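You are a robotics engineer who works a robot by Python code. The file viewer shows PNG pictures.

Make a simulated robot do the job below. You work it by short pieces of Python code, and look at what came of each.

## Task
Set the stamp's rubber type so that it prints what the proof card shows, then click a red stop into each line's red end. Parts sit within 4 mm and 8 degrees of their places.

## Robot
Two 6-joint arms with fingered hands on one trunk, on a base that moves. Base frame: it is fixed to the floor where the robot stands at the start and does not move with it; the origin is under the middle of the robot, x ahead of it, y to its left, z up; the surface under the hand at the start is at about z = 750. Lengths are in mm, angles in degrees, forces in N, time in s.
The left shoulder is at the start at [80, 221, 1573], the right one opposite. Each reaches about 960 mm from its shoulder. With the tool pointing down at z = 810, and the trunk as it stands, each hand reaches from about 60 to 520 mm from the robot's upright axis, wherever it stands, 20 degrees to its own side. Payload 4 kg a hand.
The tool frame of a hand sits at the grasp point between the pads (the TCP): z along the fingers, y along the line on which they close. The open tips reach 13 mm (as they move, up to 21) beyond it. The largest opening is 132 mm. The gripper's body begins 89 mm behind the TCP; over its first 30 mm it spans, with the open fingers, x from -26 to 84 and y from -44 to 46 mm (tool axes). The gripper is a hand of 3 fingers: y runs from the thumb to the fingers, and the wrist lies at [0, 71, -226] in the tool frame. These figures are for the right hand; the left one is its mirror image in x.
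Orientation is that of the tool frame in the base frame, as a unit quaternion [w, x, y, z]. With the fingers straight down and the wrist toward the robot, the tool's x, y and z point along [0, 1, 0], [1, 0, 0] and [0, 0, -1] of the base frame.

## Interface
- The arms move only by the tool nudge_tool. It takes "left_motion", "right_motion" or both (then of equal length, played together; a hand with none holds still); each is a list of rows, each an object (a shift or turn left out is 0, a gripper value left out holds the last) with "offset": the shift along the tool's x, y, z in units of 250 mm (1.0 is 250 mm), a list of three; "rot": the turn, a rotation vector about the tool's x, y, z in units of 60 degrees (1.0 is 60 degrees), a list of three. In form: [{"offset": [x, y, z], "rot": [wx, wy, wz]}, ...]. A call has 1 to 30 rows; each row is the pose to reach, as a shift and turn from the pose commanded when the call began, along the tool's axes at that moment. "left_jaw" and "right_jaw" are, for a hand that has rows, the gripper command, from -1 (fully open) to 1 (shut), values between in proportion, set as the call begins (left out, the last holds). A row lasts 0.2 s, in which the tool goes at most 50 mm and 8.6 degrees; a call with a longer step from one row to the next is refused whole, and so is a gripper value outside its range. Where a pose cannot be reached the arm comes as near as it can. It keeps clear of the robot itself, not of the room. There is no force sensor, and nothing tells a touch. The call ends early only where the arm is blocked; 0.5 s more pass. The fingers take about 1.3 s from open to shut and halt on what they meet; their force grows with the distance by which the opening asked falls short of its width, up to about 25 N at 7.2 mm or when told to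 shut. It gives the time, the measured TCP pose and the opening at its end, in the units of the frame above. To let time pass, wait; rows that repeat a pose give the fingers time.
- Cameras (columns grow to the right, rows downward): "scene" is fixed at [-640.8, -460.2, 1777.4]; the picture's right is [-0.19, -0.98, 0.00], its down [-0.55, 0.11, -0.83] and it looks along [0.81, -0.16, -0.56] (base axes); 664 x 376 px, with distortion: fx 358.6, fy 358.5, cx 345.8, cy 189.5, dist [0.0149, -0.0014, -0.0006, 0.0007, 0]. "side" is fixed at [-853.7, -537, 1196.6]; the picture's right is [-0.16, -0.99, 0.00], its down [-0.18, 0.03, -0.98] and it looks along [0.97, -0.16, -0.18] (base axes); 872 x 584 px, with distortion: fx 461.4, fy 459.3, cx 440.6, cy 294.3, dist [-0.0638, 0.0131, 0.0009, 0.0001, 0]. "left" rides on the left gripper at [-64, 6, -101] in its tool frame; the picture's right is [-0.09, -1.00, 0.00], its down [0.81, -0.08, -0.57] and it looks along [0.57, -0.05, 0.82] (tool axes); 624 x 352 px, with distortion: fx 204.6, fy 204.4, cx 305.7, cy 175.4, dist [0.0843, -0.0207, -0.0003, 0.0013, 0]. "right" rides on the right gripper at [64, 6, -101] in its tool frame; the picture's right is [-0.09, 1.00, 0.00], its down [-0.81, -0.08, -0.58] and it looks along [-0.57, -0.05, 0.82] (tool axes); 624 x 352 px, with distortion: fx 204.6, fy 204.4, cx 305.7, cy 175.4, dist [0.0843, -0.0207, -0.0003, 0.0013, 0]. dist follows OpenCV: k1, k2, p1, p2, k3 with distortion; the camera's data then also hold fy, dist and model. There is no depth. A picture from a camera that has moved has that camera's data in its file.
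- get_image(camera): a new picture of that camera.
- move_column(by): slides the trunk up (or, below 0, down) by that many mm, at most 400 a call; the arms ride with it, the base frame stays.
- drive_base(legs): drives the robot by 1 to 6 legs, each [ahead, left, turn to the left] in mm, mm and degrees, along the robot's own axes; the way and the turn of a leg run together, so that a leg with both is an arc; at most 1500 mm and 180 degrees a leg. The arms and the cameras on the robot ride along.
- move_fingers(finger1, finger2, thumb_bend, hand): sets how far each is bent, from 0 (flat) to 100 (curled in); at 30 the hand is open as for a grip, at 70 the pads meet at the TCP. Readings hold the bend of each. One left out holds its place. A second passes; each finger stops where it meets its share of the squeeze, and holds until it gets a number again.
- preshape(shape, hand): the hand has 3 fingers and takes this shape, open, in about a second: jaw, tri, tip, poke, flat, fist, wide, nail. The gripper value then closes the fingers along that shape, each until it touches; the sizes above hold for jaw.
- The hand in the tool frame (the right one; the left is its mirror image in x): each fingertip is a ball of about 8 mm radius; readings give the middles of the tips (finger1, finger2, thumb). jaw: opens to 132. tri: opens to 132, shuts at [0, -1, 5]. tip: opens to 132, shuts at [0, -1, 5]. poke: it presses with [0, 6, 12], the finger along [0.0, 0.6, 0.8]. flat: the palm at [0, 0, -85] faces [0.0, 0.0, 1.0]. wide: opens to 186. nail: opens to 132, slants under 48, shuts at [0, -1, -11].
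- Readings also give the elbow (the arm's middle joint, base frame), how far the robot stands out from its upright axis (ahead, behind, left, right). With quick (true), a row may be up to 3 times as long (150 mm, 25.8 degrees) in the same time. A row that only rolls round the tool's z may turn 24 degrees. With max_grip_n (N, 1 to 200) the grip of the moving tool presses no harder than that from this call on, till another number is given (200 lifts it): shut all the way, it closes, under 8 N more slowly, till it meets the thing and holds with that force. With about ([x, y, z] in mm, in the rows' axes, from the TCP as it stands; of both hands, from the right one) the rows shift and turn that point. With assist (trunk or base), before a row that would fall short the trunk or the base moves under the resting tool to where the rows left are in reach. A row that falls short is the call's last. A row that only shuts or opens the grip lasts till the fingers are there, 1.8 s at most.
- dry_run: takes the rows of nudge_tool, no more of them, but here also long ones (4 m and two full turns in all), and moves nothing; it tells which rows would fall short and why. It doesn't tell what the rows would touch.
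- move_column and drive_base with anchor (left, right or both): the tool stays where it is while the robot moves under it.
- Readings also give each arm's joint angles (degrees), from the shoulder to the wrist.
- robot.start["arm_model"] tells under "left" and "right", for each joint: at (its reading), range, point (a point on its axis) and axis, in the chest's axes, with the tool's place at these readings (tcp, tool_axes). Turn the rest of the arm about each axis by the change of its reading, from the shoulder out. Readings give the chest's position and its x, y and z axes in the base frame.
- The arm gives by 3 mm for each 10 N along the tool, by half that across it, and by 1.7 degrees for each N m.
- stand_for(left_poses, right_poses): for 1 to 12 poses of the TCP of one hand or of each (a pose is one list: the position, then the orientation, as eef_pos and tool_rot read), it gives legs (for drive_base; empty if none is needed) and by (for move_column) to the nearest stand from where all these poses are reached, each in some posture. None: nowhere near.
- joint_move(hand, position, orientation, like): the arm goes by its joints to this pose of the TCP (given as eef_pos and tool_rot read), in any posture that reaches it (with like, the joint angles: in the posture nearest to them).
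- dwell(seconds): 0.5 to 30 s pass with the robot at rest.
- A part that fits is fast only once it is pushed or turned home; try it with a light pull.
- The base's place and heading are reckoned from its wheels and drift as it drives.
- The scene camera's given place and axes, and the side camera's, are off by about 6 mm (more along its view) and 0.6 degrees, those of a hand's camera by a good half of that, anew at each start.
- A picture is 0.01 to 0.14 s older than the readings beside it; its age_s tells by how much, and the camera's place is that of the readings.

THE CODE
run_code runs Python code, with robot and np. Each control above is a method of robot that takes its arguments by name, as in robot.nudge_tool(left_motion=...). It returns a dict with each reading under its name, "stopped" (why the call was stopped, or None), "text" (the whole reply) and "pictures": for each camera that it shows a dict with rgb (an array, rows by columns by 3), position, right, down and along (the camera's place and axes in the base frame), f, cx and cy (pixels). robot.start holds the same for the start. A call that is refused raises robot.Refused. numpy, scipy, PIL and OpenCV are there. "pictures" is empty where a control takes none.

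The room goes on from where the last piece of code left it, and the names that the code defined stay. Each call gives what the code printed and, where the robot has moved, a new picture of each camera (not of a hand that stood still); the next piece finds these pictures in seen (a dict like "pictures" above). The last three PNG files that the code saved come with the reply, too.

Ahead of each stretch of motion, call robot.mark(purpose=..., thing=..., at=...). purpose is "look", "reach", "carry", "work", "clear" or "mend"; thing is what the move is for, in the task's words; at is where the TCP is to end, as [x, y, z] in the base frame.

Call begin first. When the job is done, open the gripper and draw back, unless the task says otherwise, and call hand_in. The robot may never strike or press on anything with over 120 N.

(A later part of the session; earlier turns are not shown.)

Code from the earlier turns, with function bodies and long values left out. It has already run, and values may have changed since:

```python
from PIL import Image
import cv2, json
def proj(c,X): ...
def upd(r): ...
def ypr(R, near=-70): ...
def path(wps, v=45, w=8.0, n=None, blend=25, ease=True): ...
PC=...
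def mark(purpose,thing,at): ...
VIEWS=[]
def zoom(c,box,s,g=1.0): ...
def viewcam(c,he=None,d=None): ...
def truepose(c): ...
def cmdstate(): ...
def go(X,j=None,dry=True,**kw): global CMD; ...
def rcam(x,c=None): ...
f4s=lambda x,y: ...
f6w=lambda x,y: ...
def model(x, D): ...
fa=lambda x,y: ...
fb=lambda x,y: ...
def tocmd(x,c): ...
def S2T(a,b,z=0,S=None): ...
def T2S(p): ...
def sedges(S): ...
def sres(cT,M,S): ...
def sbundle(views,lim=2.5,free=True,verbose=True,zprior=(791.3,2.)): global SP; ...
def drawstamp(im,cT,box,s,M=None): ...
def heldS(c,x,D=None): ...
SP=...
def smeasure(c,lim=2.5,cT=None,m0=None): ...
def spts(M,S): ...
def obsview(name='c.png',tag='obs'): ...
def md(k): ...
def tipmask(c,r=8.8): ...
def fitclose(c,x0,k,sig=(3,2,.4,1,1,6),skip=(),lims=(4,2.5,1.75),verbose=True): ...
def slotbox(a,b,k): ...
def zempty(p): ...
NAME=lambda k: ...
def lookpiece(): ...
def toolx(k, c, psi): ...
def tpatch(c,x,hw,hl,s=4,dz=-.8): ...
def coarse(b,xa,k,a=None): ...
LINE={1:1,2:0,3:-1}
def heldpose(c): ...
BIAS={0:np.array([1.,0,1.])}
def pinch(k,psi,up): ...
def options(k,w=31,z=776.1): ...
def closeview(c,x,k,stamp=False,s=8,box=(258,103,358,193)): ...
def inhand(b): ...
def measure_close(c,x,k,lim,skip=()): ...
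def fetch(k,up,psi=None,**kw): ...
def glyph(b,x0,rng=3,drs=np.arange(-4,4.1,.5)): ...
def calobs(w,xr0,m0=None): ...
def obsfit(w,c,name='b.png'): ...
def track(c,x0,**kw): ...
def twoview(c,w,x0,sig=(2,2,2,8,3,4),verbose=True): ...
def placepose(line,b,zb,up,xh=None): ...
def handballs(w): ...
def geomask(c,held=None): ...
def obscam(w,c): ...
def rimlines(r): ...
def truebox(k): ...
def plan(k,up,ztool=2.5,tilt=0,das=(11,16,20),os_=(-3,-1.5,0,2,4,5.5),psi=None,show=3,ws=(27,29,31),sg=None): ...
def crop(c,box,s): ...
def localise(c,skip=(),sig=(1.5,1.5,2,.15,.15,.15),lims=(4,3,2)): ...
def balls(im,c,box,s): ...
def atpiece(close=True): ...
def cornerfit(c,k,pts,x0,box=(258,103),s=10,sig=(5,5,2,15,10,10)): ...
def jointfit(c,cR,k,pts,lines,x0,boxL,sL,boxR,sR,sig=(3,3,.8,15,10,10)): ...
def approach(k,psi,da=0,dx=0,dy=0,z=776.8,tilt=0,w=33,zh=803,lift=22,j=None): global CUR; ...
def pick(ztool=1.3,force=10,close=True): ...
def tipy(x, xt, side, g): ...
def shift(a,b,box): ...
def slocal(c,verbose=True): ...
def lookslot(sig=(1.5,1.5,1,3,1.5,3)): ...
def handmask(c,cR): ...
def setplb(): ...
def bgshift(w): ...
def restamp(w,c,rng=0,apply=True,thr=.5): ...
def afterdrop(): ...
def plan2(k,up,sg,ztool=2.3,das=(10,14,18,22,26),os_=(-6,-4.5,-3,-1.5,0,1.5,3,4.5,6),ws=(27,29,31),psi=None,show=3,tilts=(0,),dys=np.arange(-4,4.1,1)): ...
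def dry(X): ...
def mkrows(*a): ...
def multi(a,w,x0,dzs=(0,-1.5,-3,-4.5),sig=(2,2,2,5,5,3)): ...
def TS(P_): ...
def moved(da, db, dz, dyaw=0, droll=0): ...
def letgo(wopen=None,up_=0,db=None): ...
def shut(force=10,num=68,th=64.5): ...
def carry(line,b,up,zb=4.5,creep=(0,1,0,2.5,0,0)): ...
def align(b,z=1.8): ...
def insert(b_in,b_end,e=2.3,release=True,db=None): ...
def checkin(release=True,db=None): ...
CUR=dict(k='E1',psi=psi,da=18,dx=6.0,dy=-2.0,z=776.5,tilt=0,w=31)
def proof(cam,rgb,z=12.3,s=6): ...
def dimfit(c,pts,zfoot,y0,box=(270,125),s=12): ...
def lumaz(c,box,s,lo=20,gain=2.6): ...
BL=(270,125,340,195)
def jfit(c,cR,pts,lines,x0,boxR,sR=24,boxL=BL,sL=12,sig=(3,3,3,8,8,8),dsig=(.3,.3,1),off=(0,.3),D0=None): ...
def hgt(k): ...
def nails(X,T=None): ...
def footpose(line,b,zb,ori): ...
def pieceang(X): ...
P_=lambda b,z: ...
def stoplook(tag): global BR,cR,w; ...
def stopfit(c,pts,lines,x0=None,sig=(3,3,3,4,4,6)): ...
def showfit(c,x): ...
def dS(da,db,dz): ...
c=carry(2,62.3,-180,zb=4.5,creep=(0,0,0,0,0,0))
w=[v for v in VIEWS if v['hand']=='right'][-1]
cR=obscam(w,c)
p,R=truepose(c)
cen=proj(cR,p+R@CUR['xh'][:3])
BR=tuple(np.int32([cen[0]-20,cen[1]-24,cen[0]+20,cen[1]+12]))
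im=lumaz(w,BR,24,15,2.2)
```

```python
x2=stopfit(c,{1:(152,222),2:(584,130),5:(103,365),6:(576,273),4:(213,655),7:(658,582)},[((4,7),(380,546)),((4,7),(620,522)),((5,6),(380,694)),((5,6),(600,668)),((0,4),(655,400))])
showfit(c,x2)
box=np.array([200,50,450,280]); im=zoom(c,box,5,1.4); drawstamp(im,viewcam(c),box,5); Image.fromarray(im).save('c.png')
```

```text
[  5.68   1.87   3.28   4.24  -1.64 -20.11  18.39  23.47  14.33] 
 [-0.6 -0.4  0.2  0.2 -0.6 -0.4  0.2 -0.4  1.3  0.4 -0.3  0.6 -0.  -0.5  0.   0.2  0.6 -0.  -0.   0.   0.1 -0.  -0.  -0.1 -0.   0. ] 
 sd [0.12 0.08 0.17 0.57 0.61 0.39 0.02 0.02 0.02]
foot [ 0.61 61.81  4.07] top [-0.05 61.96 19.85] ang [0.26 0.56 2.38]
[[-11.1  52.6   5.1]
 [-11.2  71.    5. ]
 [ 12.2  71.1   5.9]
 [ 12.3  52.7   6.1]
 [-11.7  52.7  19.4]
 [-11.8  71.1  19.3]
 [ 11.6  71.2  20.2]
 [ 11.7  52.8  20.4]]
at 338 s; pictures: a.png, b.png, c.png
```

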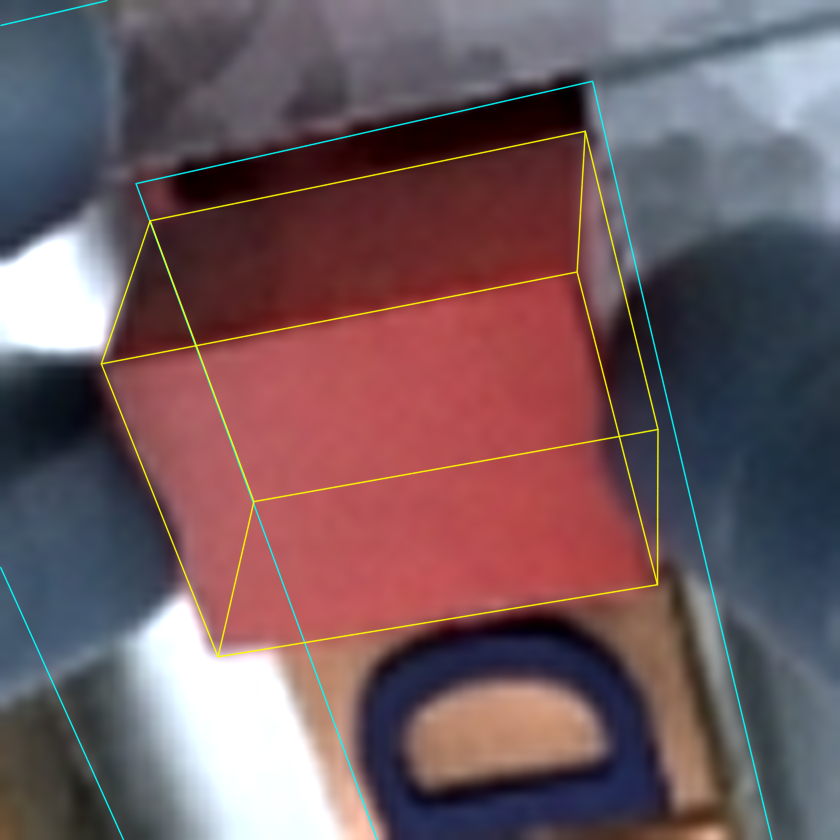

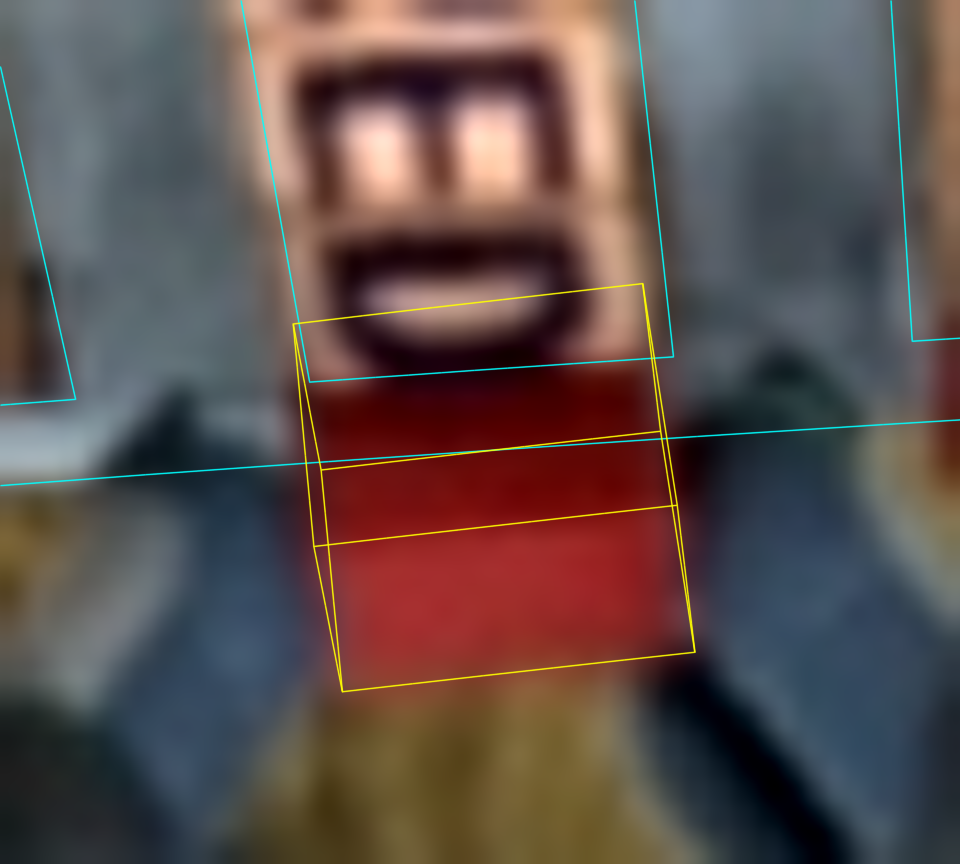

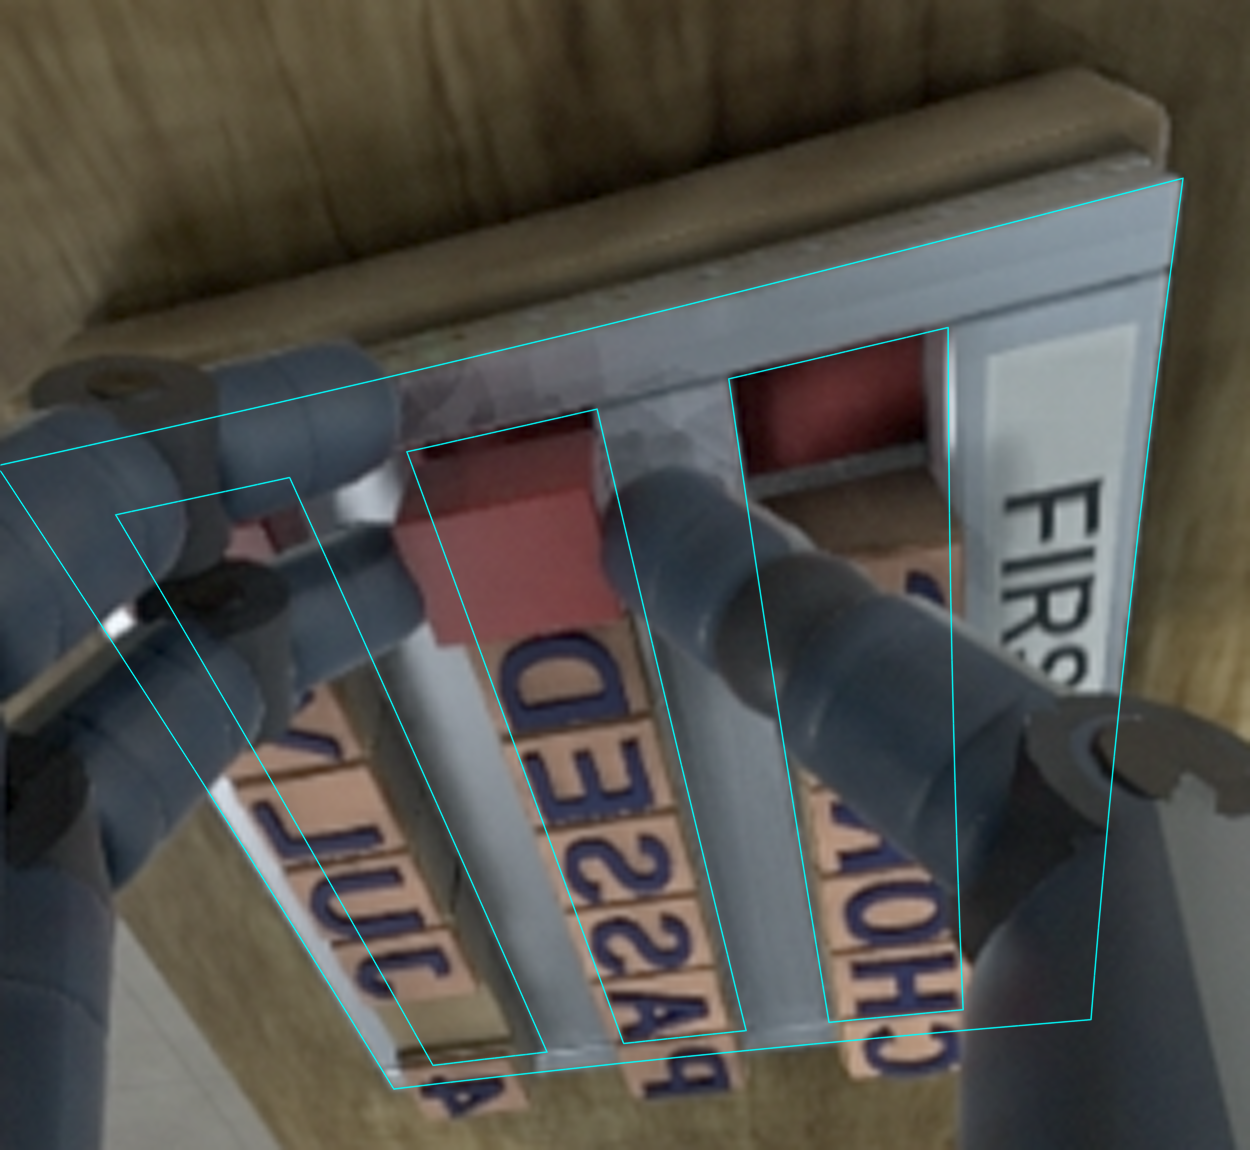

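```python
A0=-.1
p,R=truepose(c); ori=ypr(R,cmdstate()[3])+[-.2,1.0,0]
Xe=footpose(2,60.9,-2,ori); print(pieceang(Xe),nails(Xe)[0])
P_=lambda b,z:tocmd(footpose(2,b,z,ori),c)
Xs=np.array([P_(60.9,2.6),P_(60.9,.6),P_(60.9,-1.3),P_(60.9,-2)]); print(Xs-cmdstate())
go(Xs); a=stoplook('in'); f,an=heldpose(a); print(f,an+[180,0,0])
```

```text
[0.06 1.5  2.04] [[-15.5  84.7   0.9]
 [-20.6  61.   -0.1]
 [ 19.9  59.   -0.5]]
[[-0.55 -0.64 -1.57 -0.2   1.    0.  ]
 [-0.55 -0.64 -3.57 -0.2   1.    0.  ]
 [-0.55 -0.64 -5.47 -0.2   1.    0.  ]
 [-0.55 -0.64 -6.17 -0.2   1.    0.  ]]
t 339.5 rows 4 margin 33 read-cmd [ 1.  -0.9  0.7  0.3  0.1 -0.3] open 26.7 chest 1538.1
stamp shift [ 0.04  0.09 -0.14] edges 21 rms 0.1 bg [ 0.   -0.25] 
true-cmd [ 1.6 -0.6  1.1] tips [[-11.9, 23.0, 4.8], [12.0, 19.6, 7.0], [0.0, -17.1, 3.8]] [61.0, 63.0, 65.0] nails [[-15.6, 85.0, 1.2], [-20.6, 61.3, 0.2], [19.9, 59.4, -0.4]]
[-0.18 61.24 -1.8 ] [0.18 1.43 1.78]
at 339 s; pictures: scene, left, side, a.png, b.png
```

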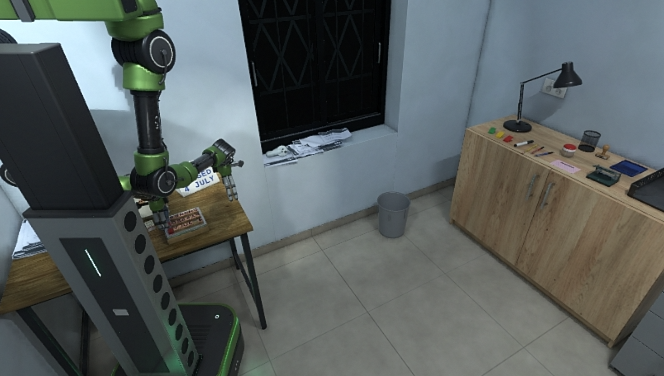

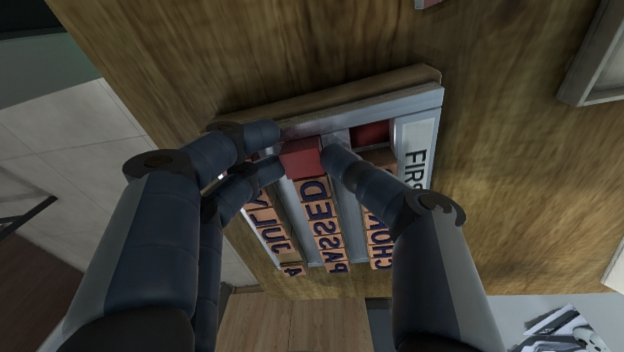

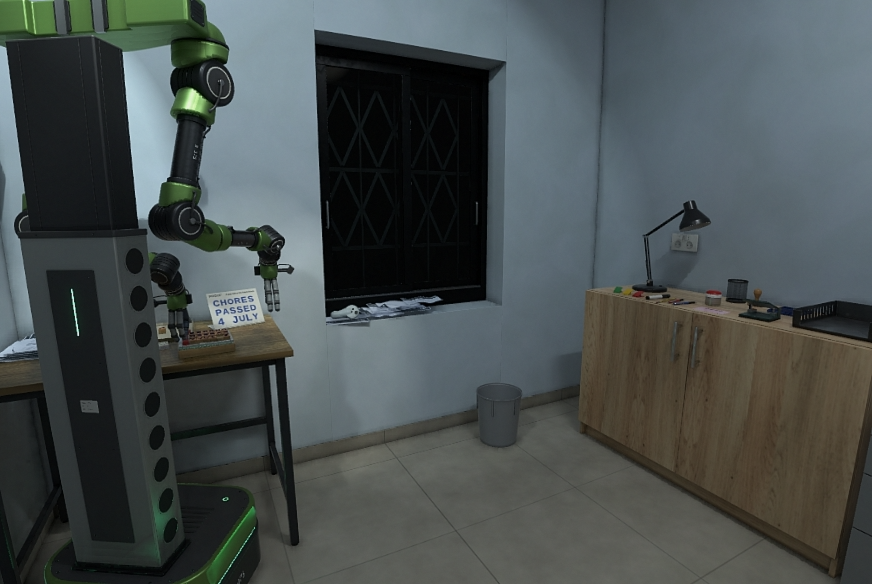

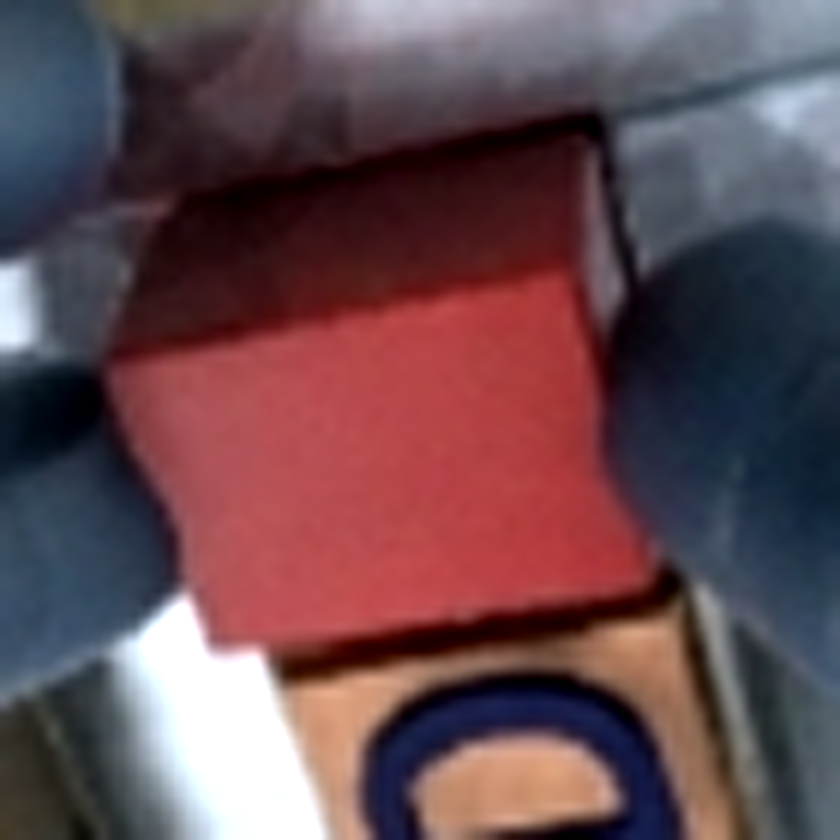

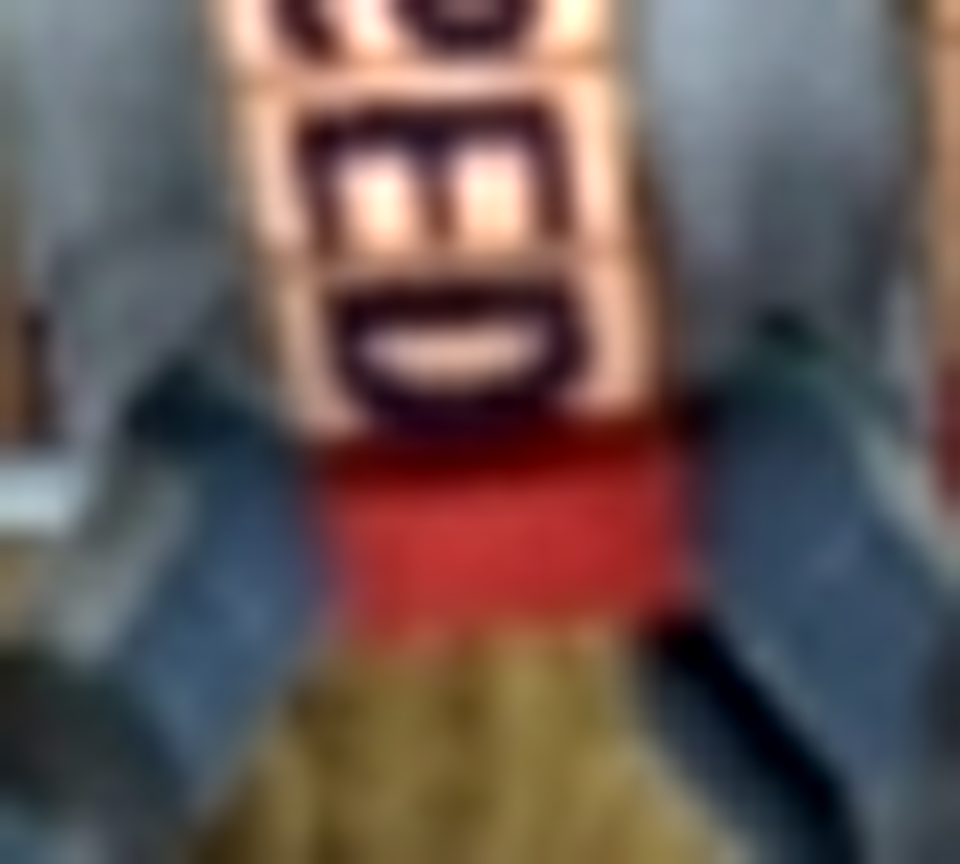

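```python
S_in=cmdstate().copy(); CUR['in']=a
mark('work','red stop into the red end of line 2',cmdstate())
upd(robot.move_fingers(hand='left',finger2=61.7,thumb_bend=63.3))
r=stoplook('rel')
```

```text
stamp shift [ 0.04  0.05 -0.15] edges 21 rms 0.11 bg [ 0.   -0.25] 
true-cmd [ 1.8 -0.2  1. ] tips [[-11.9, 23.0, 4.8], [11.7, 20.6, 6.9], [-0.3, -20.7, 3.8]] [61.0, 62.0, 63.0] nails [[-15.4, 85.4, 1.0], [-21.2, 62.3, 0.1], [23.6, 58.8, -0.7]]
at 341 s; pictures: scene, left, side, a.png, b.png
```

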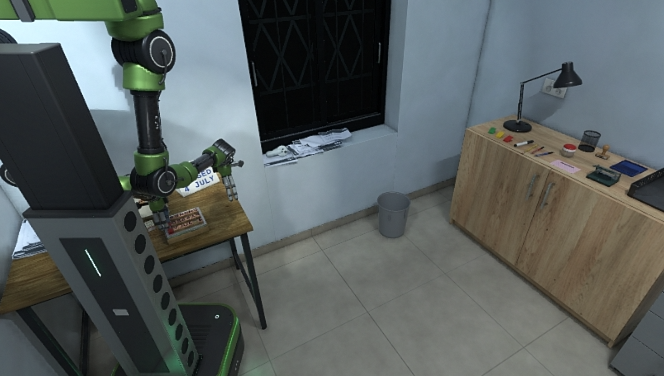

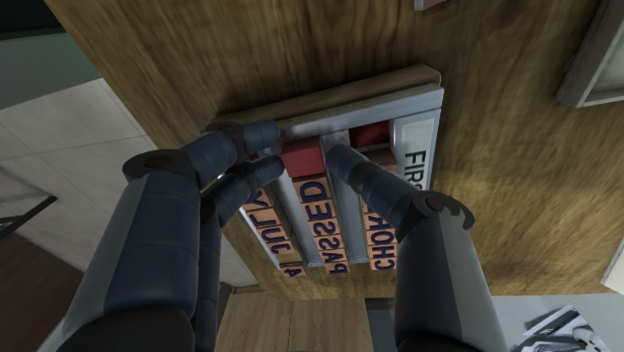

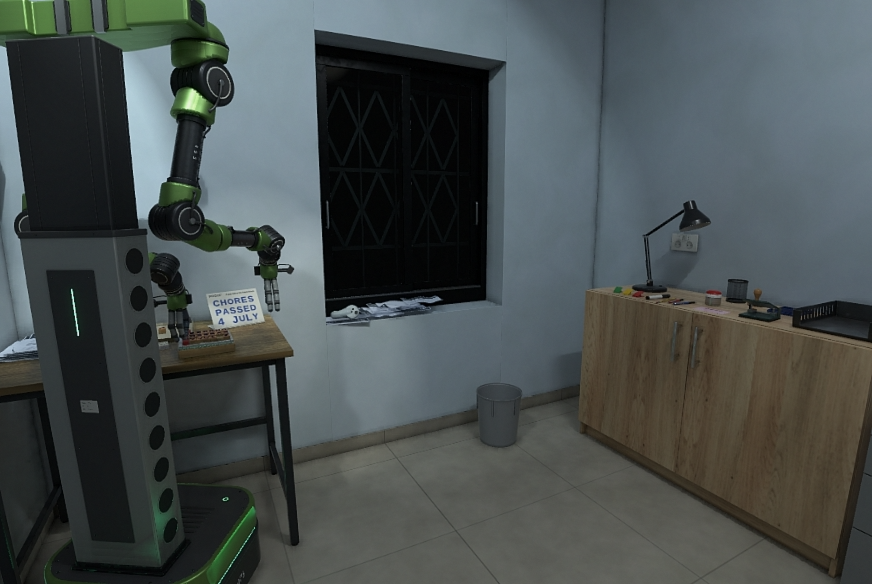

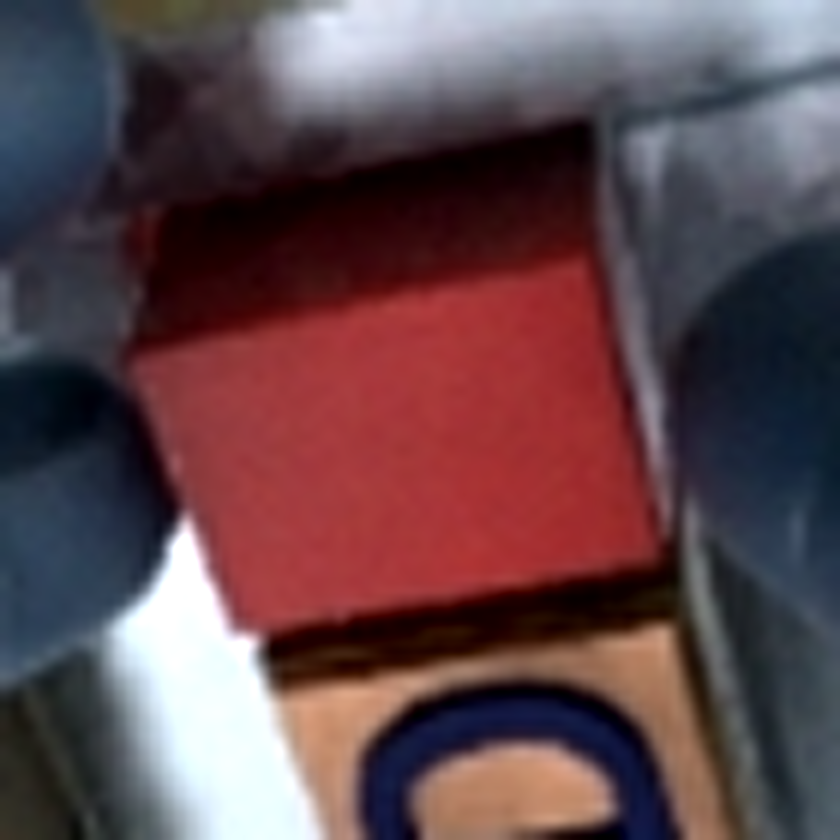

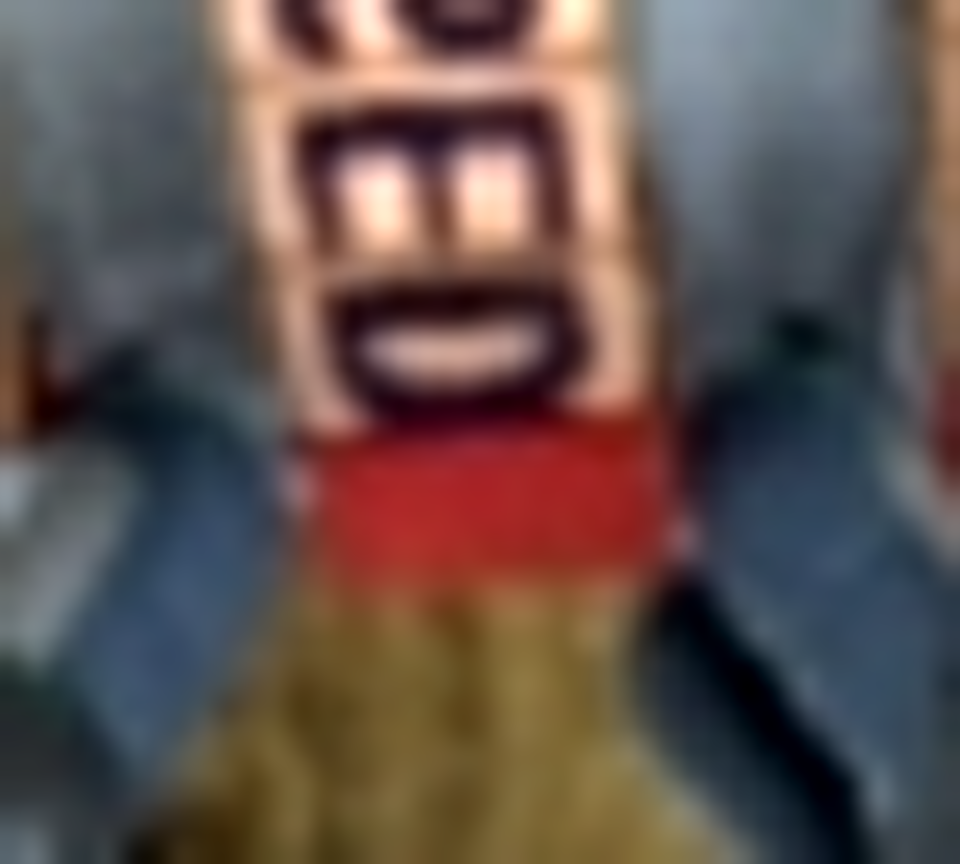

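```python
x_r=stopfit(r,{5:(130,356),6:(590,256),4:(235,636),7:(667,560)},[((5,6),(380,598)),((5,6),(600,580))],x0=x2+[0,0,3,0,0,0])
N,Tc=nails(np.r_[truepose(r)[0],ypr(truepose(r)[1],-198)]); Nf=N[1]+[-1.6,0,0]
d=np.array([LINE[2]*SP['pitch']+.2,61.3,11.2])-Nf; print(N,d)
S_r=cmdstate().copy(); S_c=S_r+dS(*d)
mark('work','press the red stop home in line 2',S_c+dS(0,0,-9))
X=path([S_r,np.r_[S_r+dS(-1.2,0,5),6],np.r_[S_r+dS(1,0,d[2]+4.5),9],np.r_[S_c+dS(0,0,4.5),13],np.r_[S_c+dS(0,0,-9),4]]); print((X-S_r)[:,:3].round(1))
go(X); pr=stoplook('press')
```

```text
[  6.23   0.96   5.9    2.44  -3.01 -20.    18.39  23.47  14.33] 
 [-1.7 -0.6  0.7  0.5  0.5  0.3  0.5 -0.2 -0.5 -0.2  0.2 -0.3 -0.1 -0.5 -0.3  0.  -0.  -0.1  0. ] 
 sd [0.17 0.09 0.25 0.96 0.89 0.48 0.02 0.02 0.02]
foot [ 0.16 61.11 -4.6 ] top [ 0.09 61.05 11.2 ] ang [ 0.04 -0.23  0.25]
[[-15.4  85.4   1. ]
 [-21.2  62.3   0.1]
 [ 23.6  58.8  -0.7]] [23.  -1.  11.1]
[[-0.4 -0.   2.8]
 [ 0.  -0.   8.8]
 [ 4.5  0.  14.2]
 [14.3  0.1 15.4]
 [21.6  0.1 14.1]
 [23.   0.1 10.9]
 [23.   0.1  7.2]
 [23.   0.1  3.9]
 [23.   0.1  2.1]]
t 343.0 rows 9 margin 33 read-cmd [-0.6  0.1  5.   0.4  0.1 -0.4] open 30.1 chest 1538.0
stamp shift [-0.11 -0.25 -0.07] edges 21 rms 0.17 bg [-0.38 -0.62] 
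true-cmd [ 0.5 -0.   5.6] tips [[-11.9, 23.0, 4.8], [11.3, 22.5, 3.4], [-0.3, -20.7, 3.8]] [61.0, 61.0, 63.0] nails [[6.2, 84.6, 7.8], [-1.1, 62.7, 10.5], [45.2, 58.1, 6.0]]
at 343 s; pictures: scene, left, side, a.png, b.png
```

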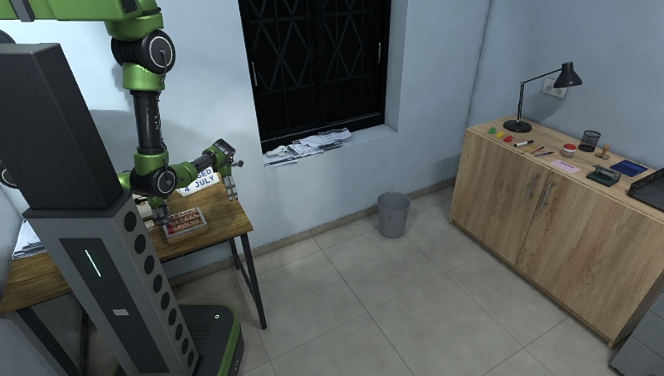

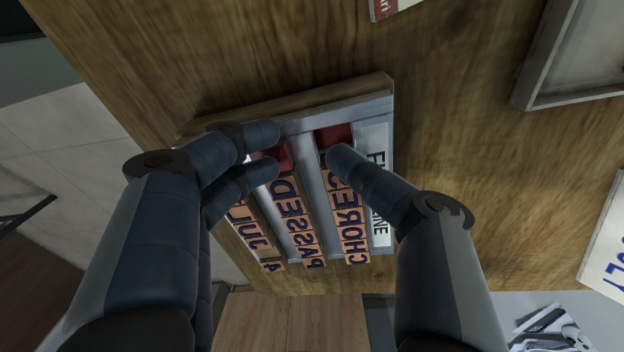

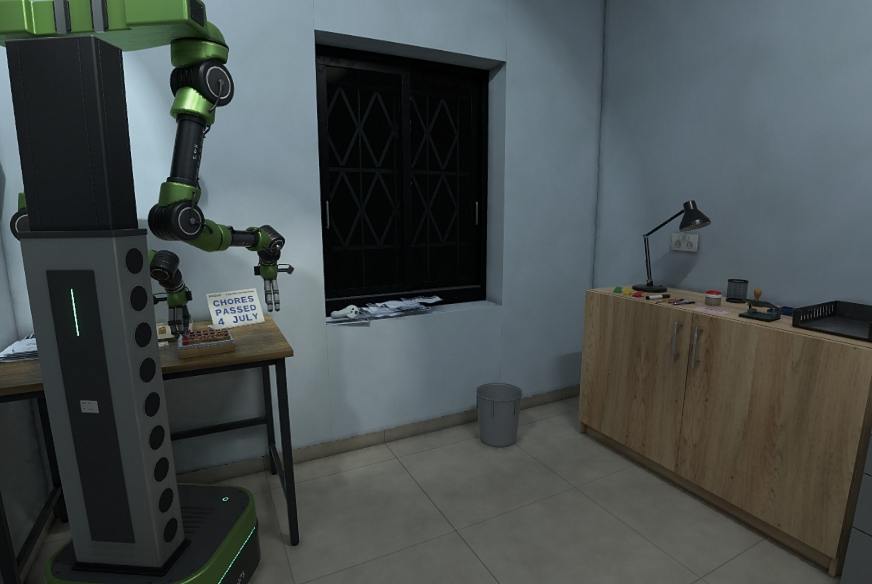

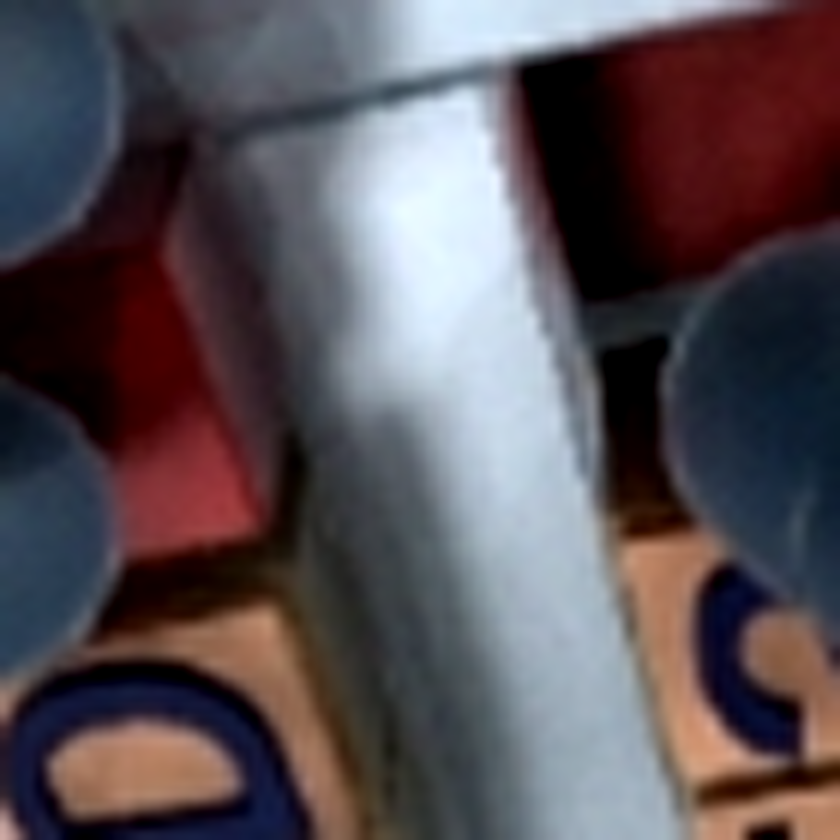

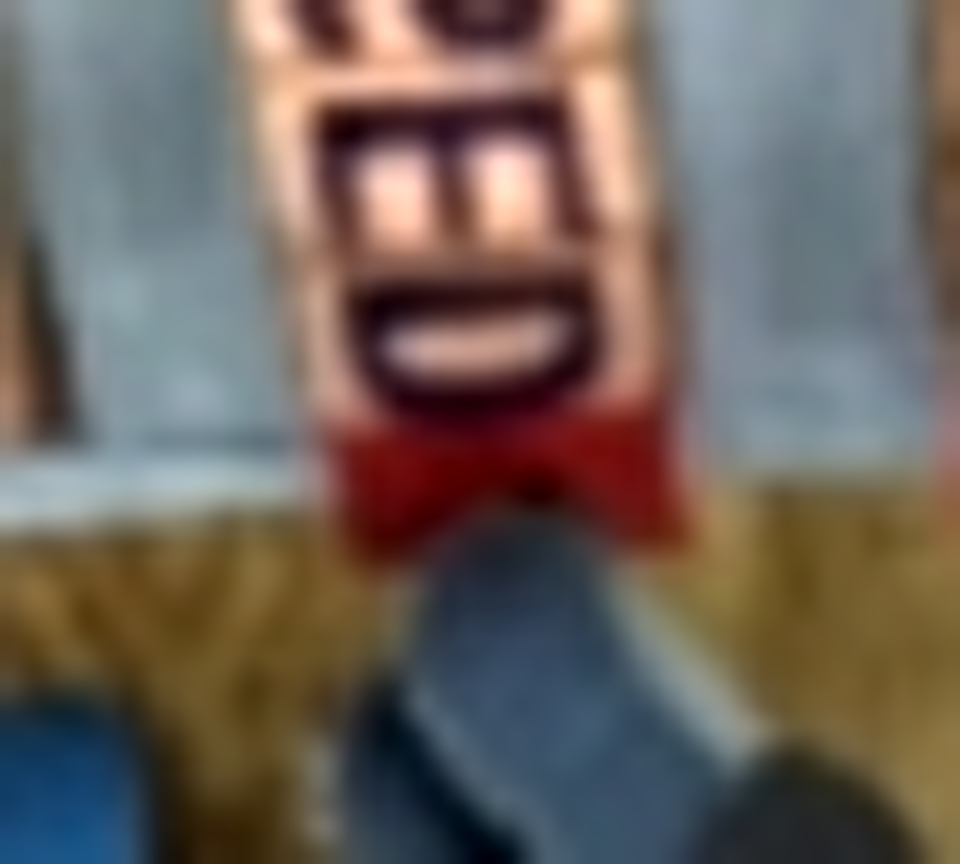

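```python
S_p=S_in+dS(-.6,0,.6)
mark('work','try the red stop of line 2 with a light pull',S_p)
s0=cmdstate()
X=path([s0,np.r_[S_c+dS(0,0,3.5),9],np.r_[S_p+dS(0,0,S_c[2]-S_p[2]+3.5),13],np.r_[S_p,6]]); print((X-S_p)[:,:3].round(1))
go(X)
q0=stoplook('prepull')
```

```text
[[23.5  0.1  5.7]
 [21.   0.1 11.8]
 [11.8  0.1 13.8]
 [ 2.6  0.  12.6]
 [ 0.1  0.   8. ]
 [ 0.   0.   2.8]
 [ 0.   0.   0. ]]
t 344.9 rows 7 margin 33 read-cmd [-0.6  0.9  1.2  0.4  0.1 -0.3] open 30.1 chest 1537.3
stamp shift [-0.01  0.16 -0.17] edges 21 rms 0.11 bg [ 0.   -0.38] 
true-cmd [1.  0.6 2.2] tips [[-11.9, 23.0, 4.8], [11.9, 22.4, 4.8], [-0.3, -20.7, 3.8]] [61.0, 62.0, 63.0] nails [[-16.8, 86.2, 2.9], [-24.3, 63.7, 4.2], [22.2, 59.7, 1.2]]
at 345 s; pictures: scene, left, side, a.png, b.png
```

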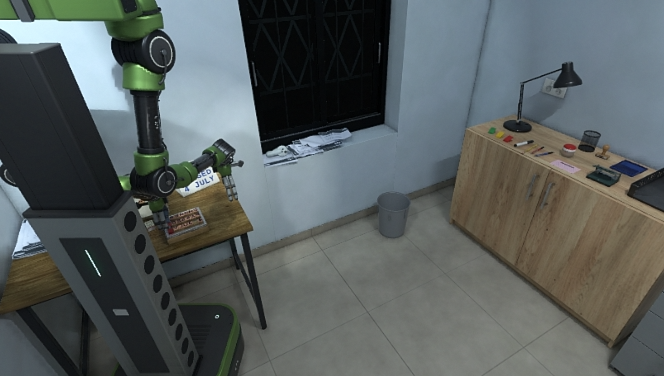

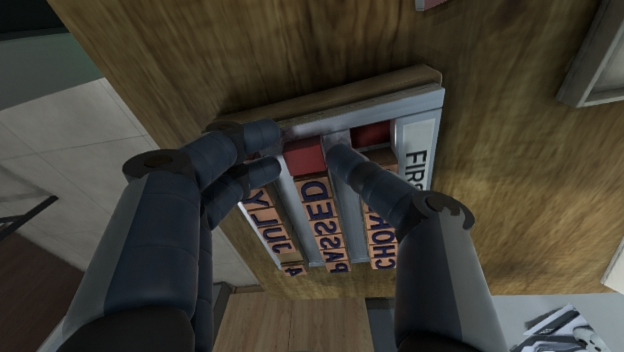

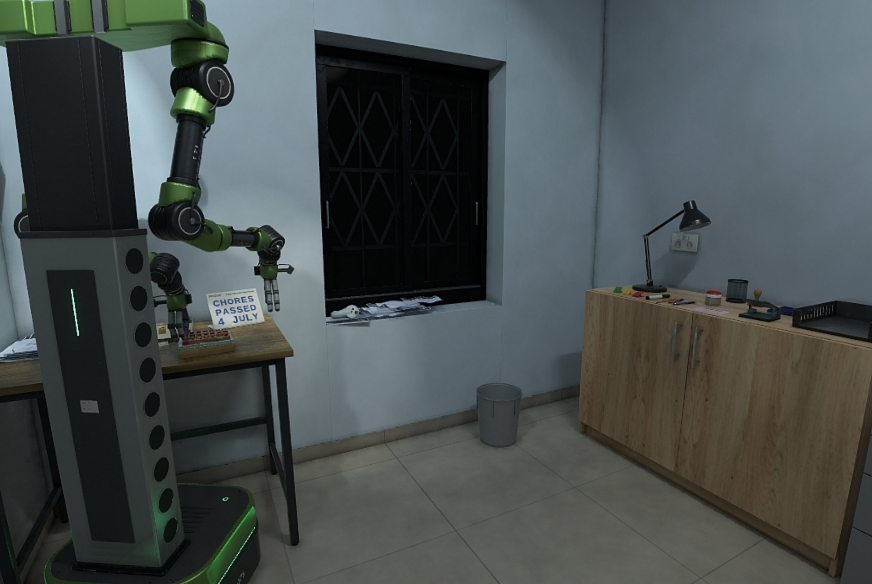

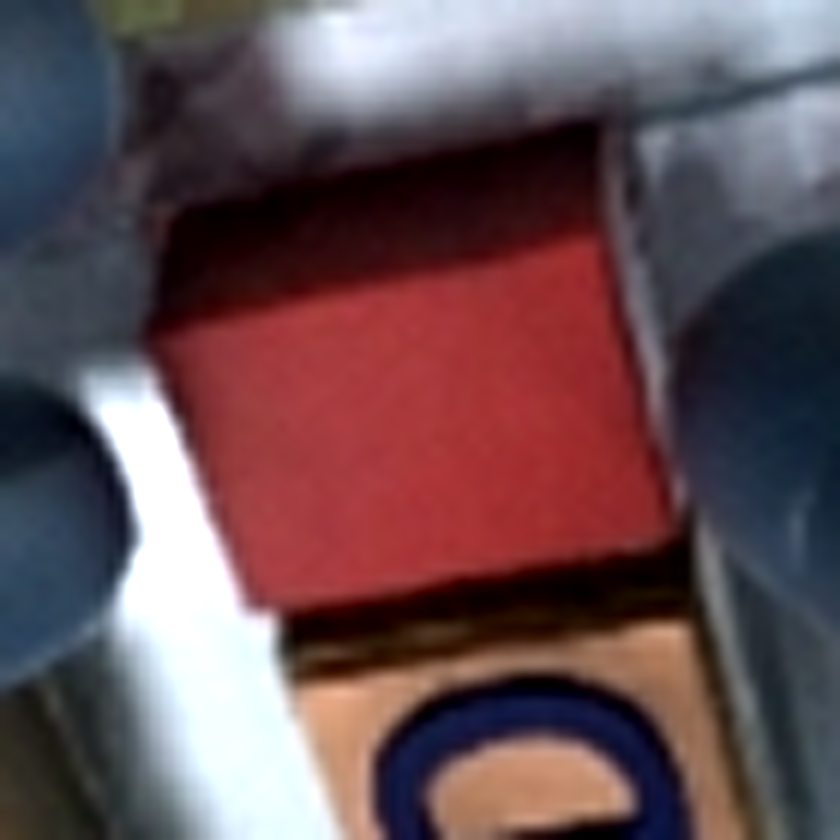

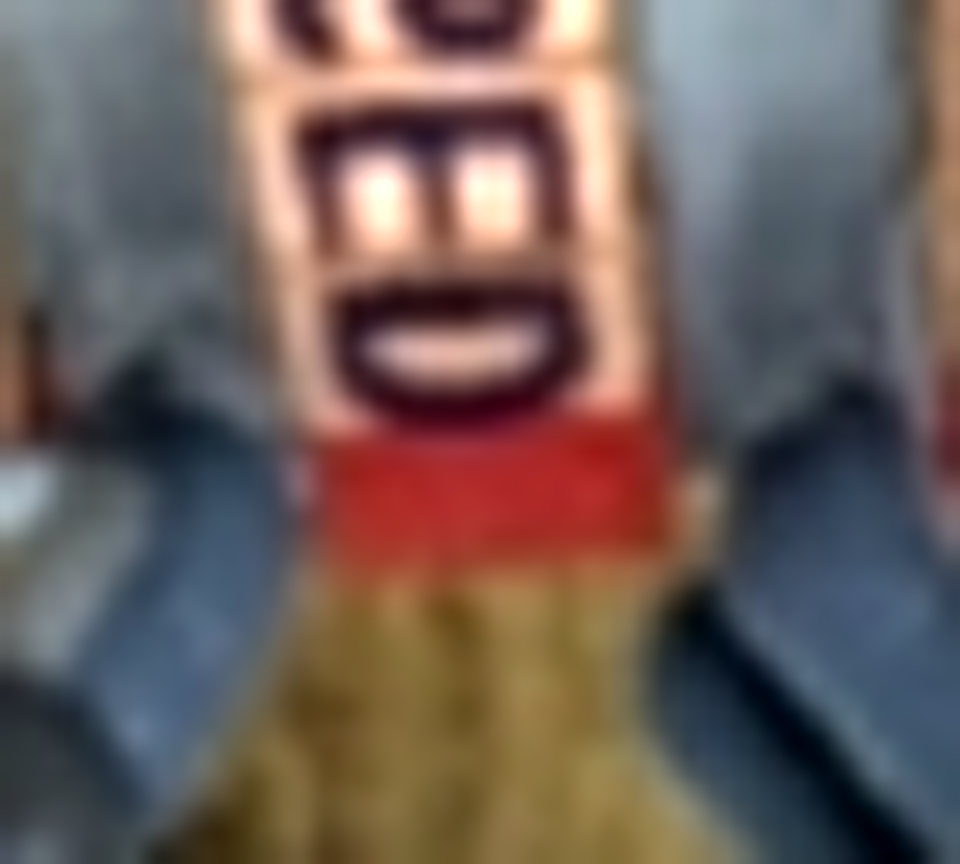

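```python
def pulltest(S_p,f2=68.5,th=66.3):
    upd(robot.move_fingers(hand='left',finger2=f2,thumb_bend=th))
    q1=stoplook('pinch'); A1=lumaz(q1,BL,8,15,2.2); B1=lumaz(w,BR,14,15,2.2)
    go(np.array([S_p+dS(0,0,1.5),S_p+dS(0,0,2.8)]),dry=False)
    q2=stoplook('pull'); A2=lumaz(q2,BL,8,15,2.2); B2=lumaz(w,BR,14,15,2.2)
    Image.fromarray(np.hstack([A1,A2])).save('a.png'); Image.fromarray(np.hstack([B1,B2])).save('b.png')
pulltest(S_p)
```

```text
stamp shift [-0.06  0.27 -0.19] edges 21 rms 0.1 bg [ 0.12 -0.25] 
true-cmd [ 2.3 -0.3  2.6] tips [[-11.9, 23.0, 4.8], [12.1, 21.1, 8.0], [0.1, -15.1, 3.8]] [61.0, 62.0, 66.0] nails [[-15.5, 85.2, 3.2], [-22.0, 61.9, 1.3], [18.1, 60.2, 1.7]]
t 347.4 rows 2 margin 33 read-cmd [ 0.9  0.3  0.9  0.2 -0.1 -0.3] open 25.3 chest 1537.3
stamp shift [-0.04 -0.09 -0.17] edges 21 rms 0.11 bg [ 0.   -0.25] 
true-cmd [1.7 0.4 1.4] tips [[-11.9, 23.0, 4.8], [11.9, 18.7, 6.9], [-0.3, -15.1, 2.6]] [61.0, 63.0, 65.0] nails [[-16.0, 86.0, 4.9], [-20.2, 62.1, 3.9], [17.7, 61.4, 4.5]]
at 347 s; pictures: scene, left, side, a.png, b.png
```

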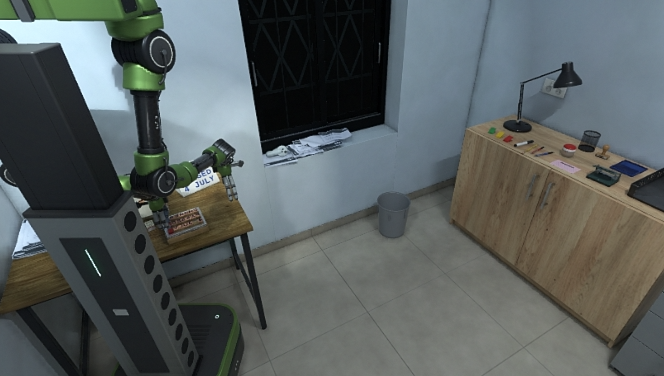

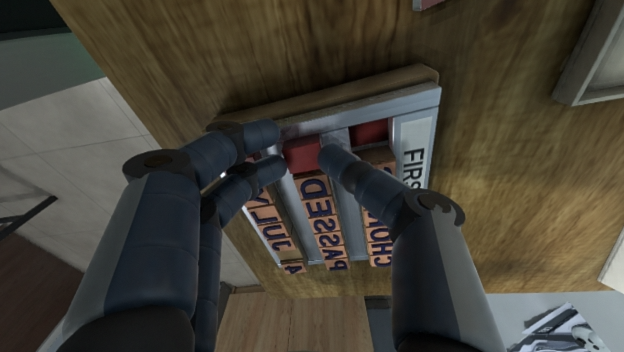

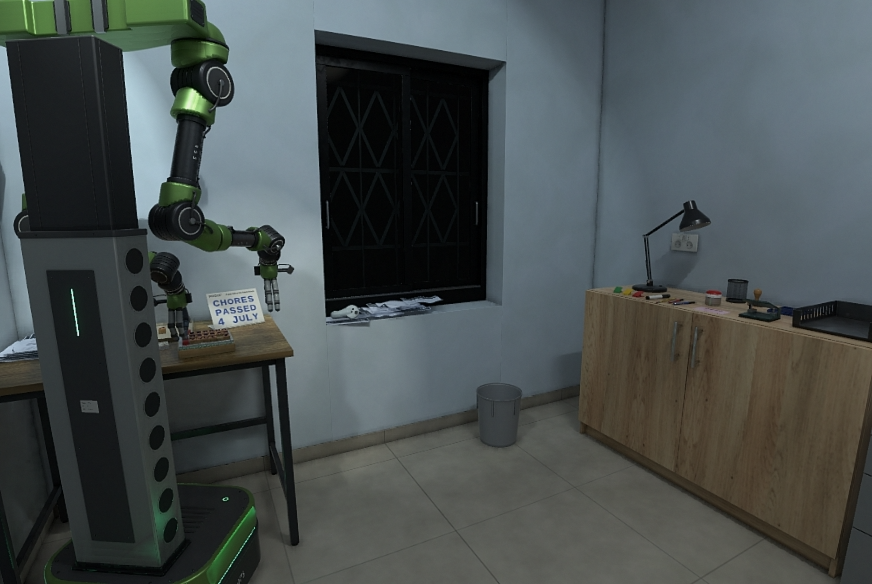

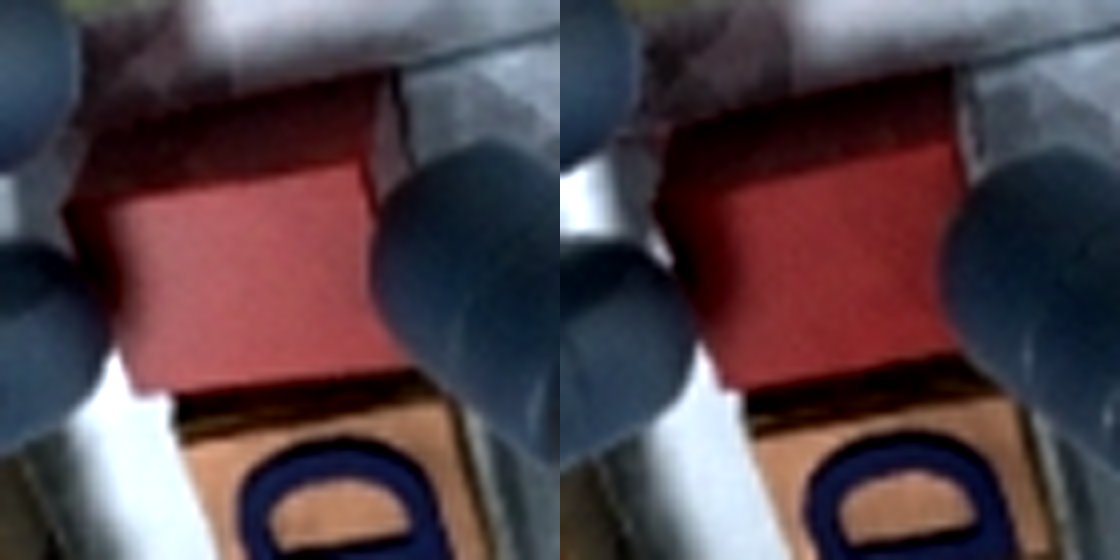

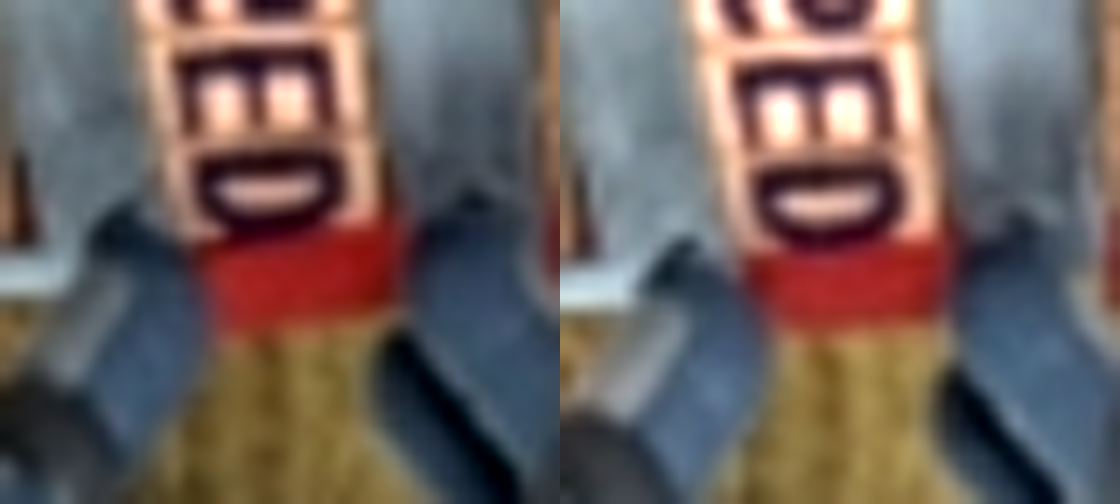

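```python
mark('clear','red stop of line 2',cmdstate()+[0,0,22,0,0,0])
upd(robot.move_fingers(hand='left',finger2=61.5,thumb_bend=63.5))
q3=stoplook('after')
def rect(c,line,z,s=16):
    A,B=np.meshgrid(np.arange(-22,22,1/s),np.arange(80,30,-1/s))
    O=S2T(LINE[line]*SP['pitch'],0,z); ea=S2T(1,0,0)-S2T(0,0,0); eb=S2T(0,1,0)-S2T(0,0,0)
    uv=proj(viewcam(c),O+A[...,None]*ea+B[...,None]*eb).astype(np.float32)
    return np.uint8(np.clip((cv2.remap(np.asarray(c['rgb']).astype(np.float32),uv[...,0],uv[...,1],cv2.INTER_CUBIC)-10)*2.2,0,255))
V={v['tag']:v for v in VIEWS}
ims=[rect(V[t],2,10.5) for t in ('prepullr2','afterr2')]
for im in ims:
    for a_ in (-11.75,11.75): cv2.line(im,(int((a_+22)*16),0),(int((a_+22)*16),800),(0,255,0),1)
    for b_ in (70,52,50): cv2.line(im,(0,int((80-b_)*16)),(704,int((80-b_)*16)),(0,255,0),1)
Image.fromarray(np.hstack(ims)).save('c.png')
```

```text
stamp shift [-0.06 -0.02 -0.18] edges 21 rms 0.11 bg [ 0.   -0.25] 
true-cmd [1.6 0.3 1.2] tips [[-11.9, 23.0, 4.8], [12.4, 22.1, 6.1], [0.6, -19.9, 4.5]] [61.0, 61.0, 62.0] nails [[-16.1, 85.9, 4.7], [-23.6, 62.7, 4.7], [21.7, 58.7, 2.3]]
at 348 s; pictures: scene, left, side, a.png, b.png, c.png
```

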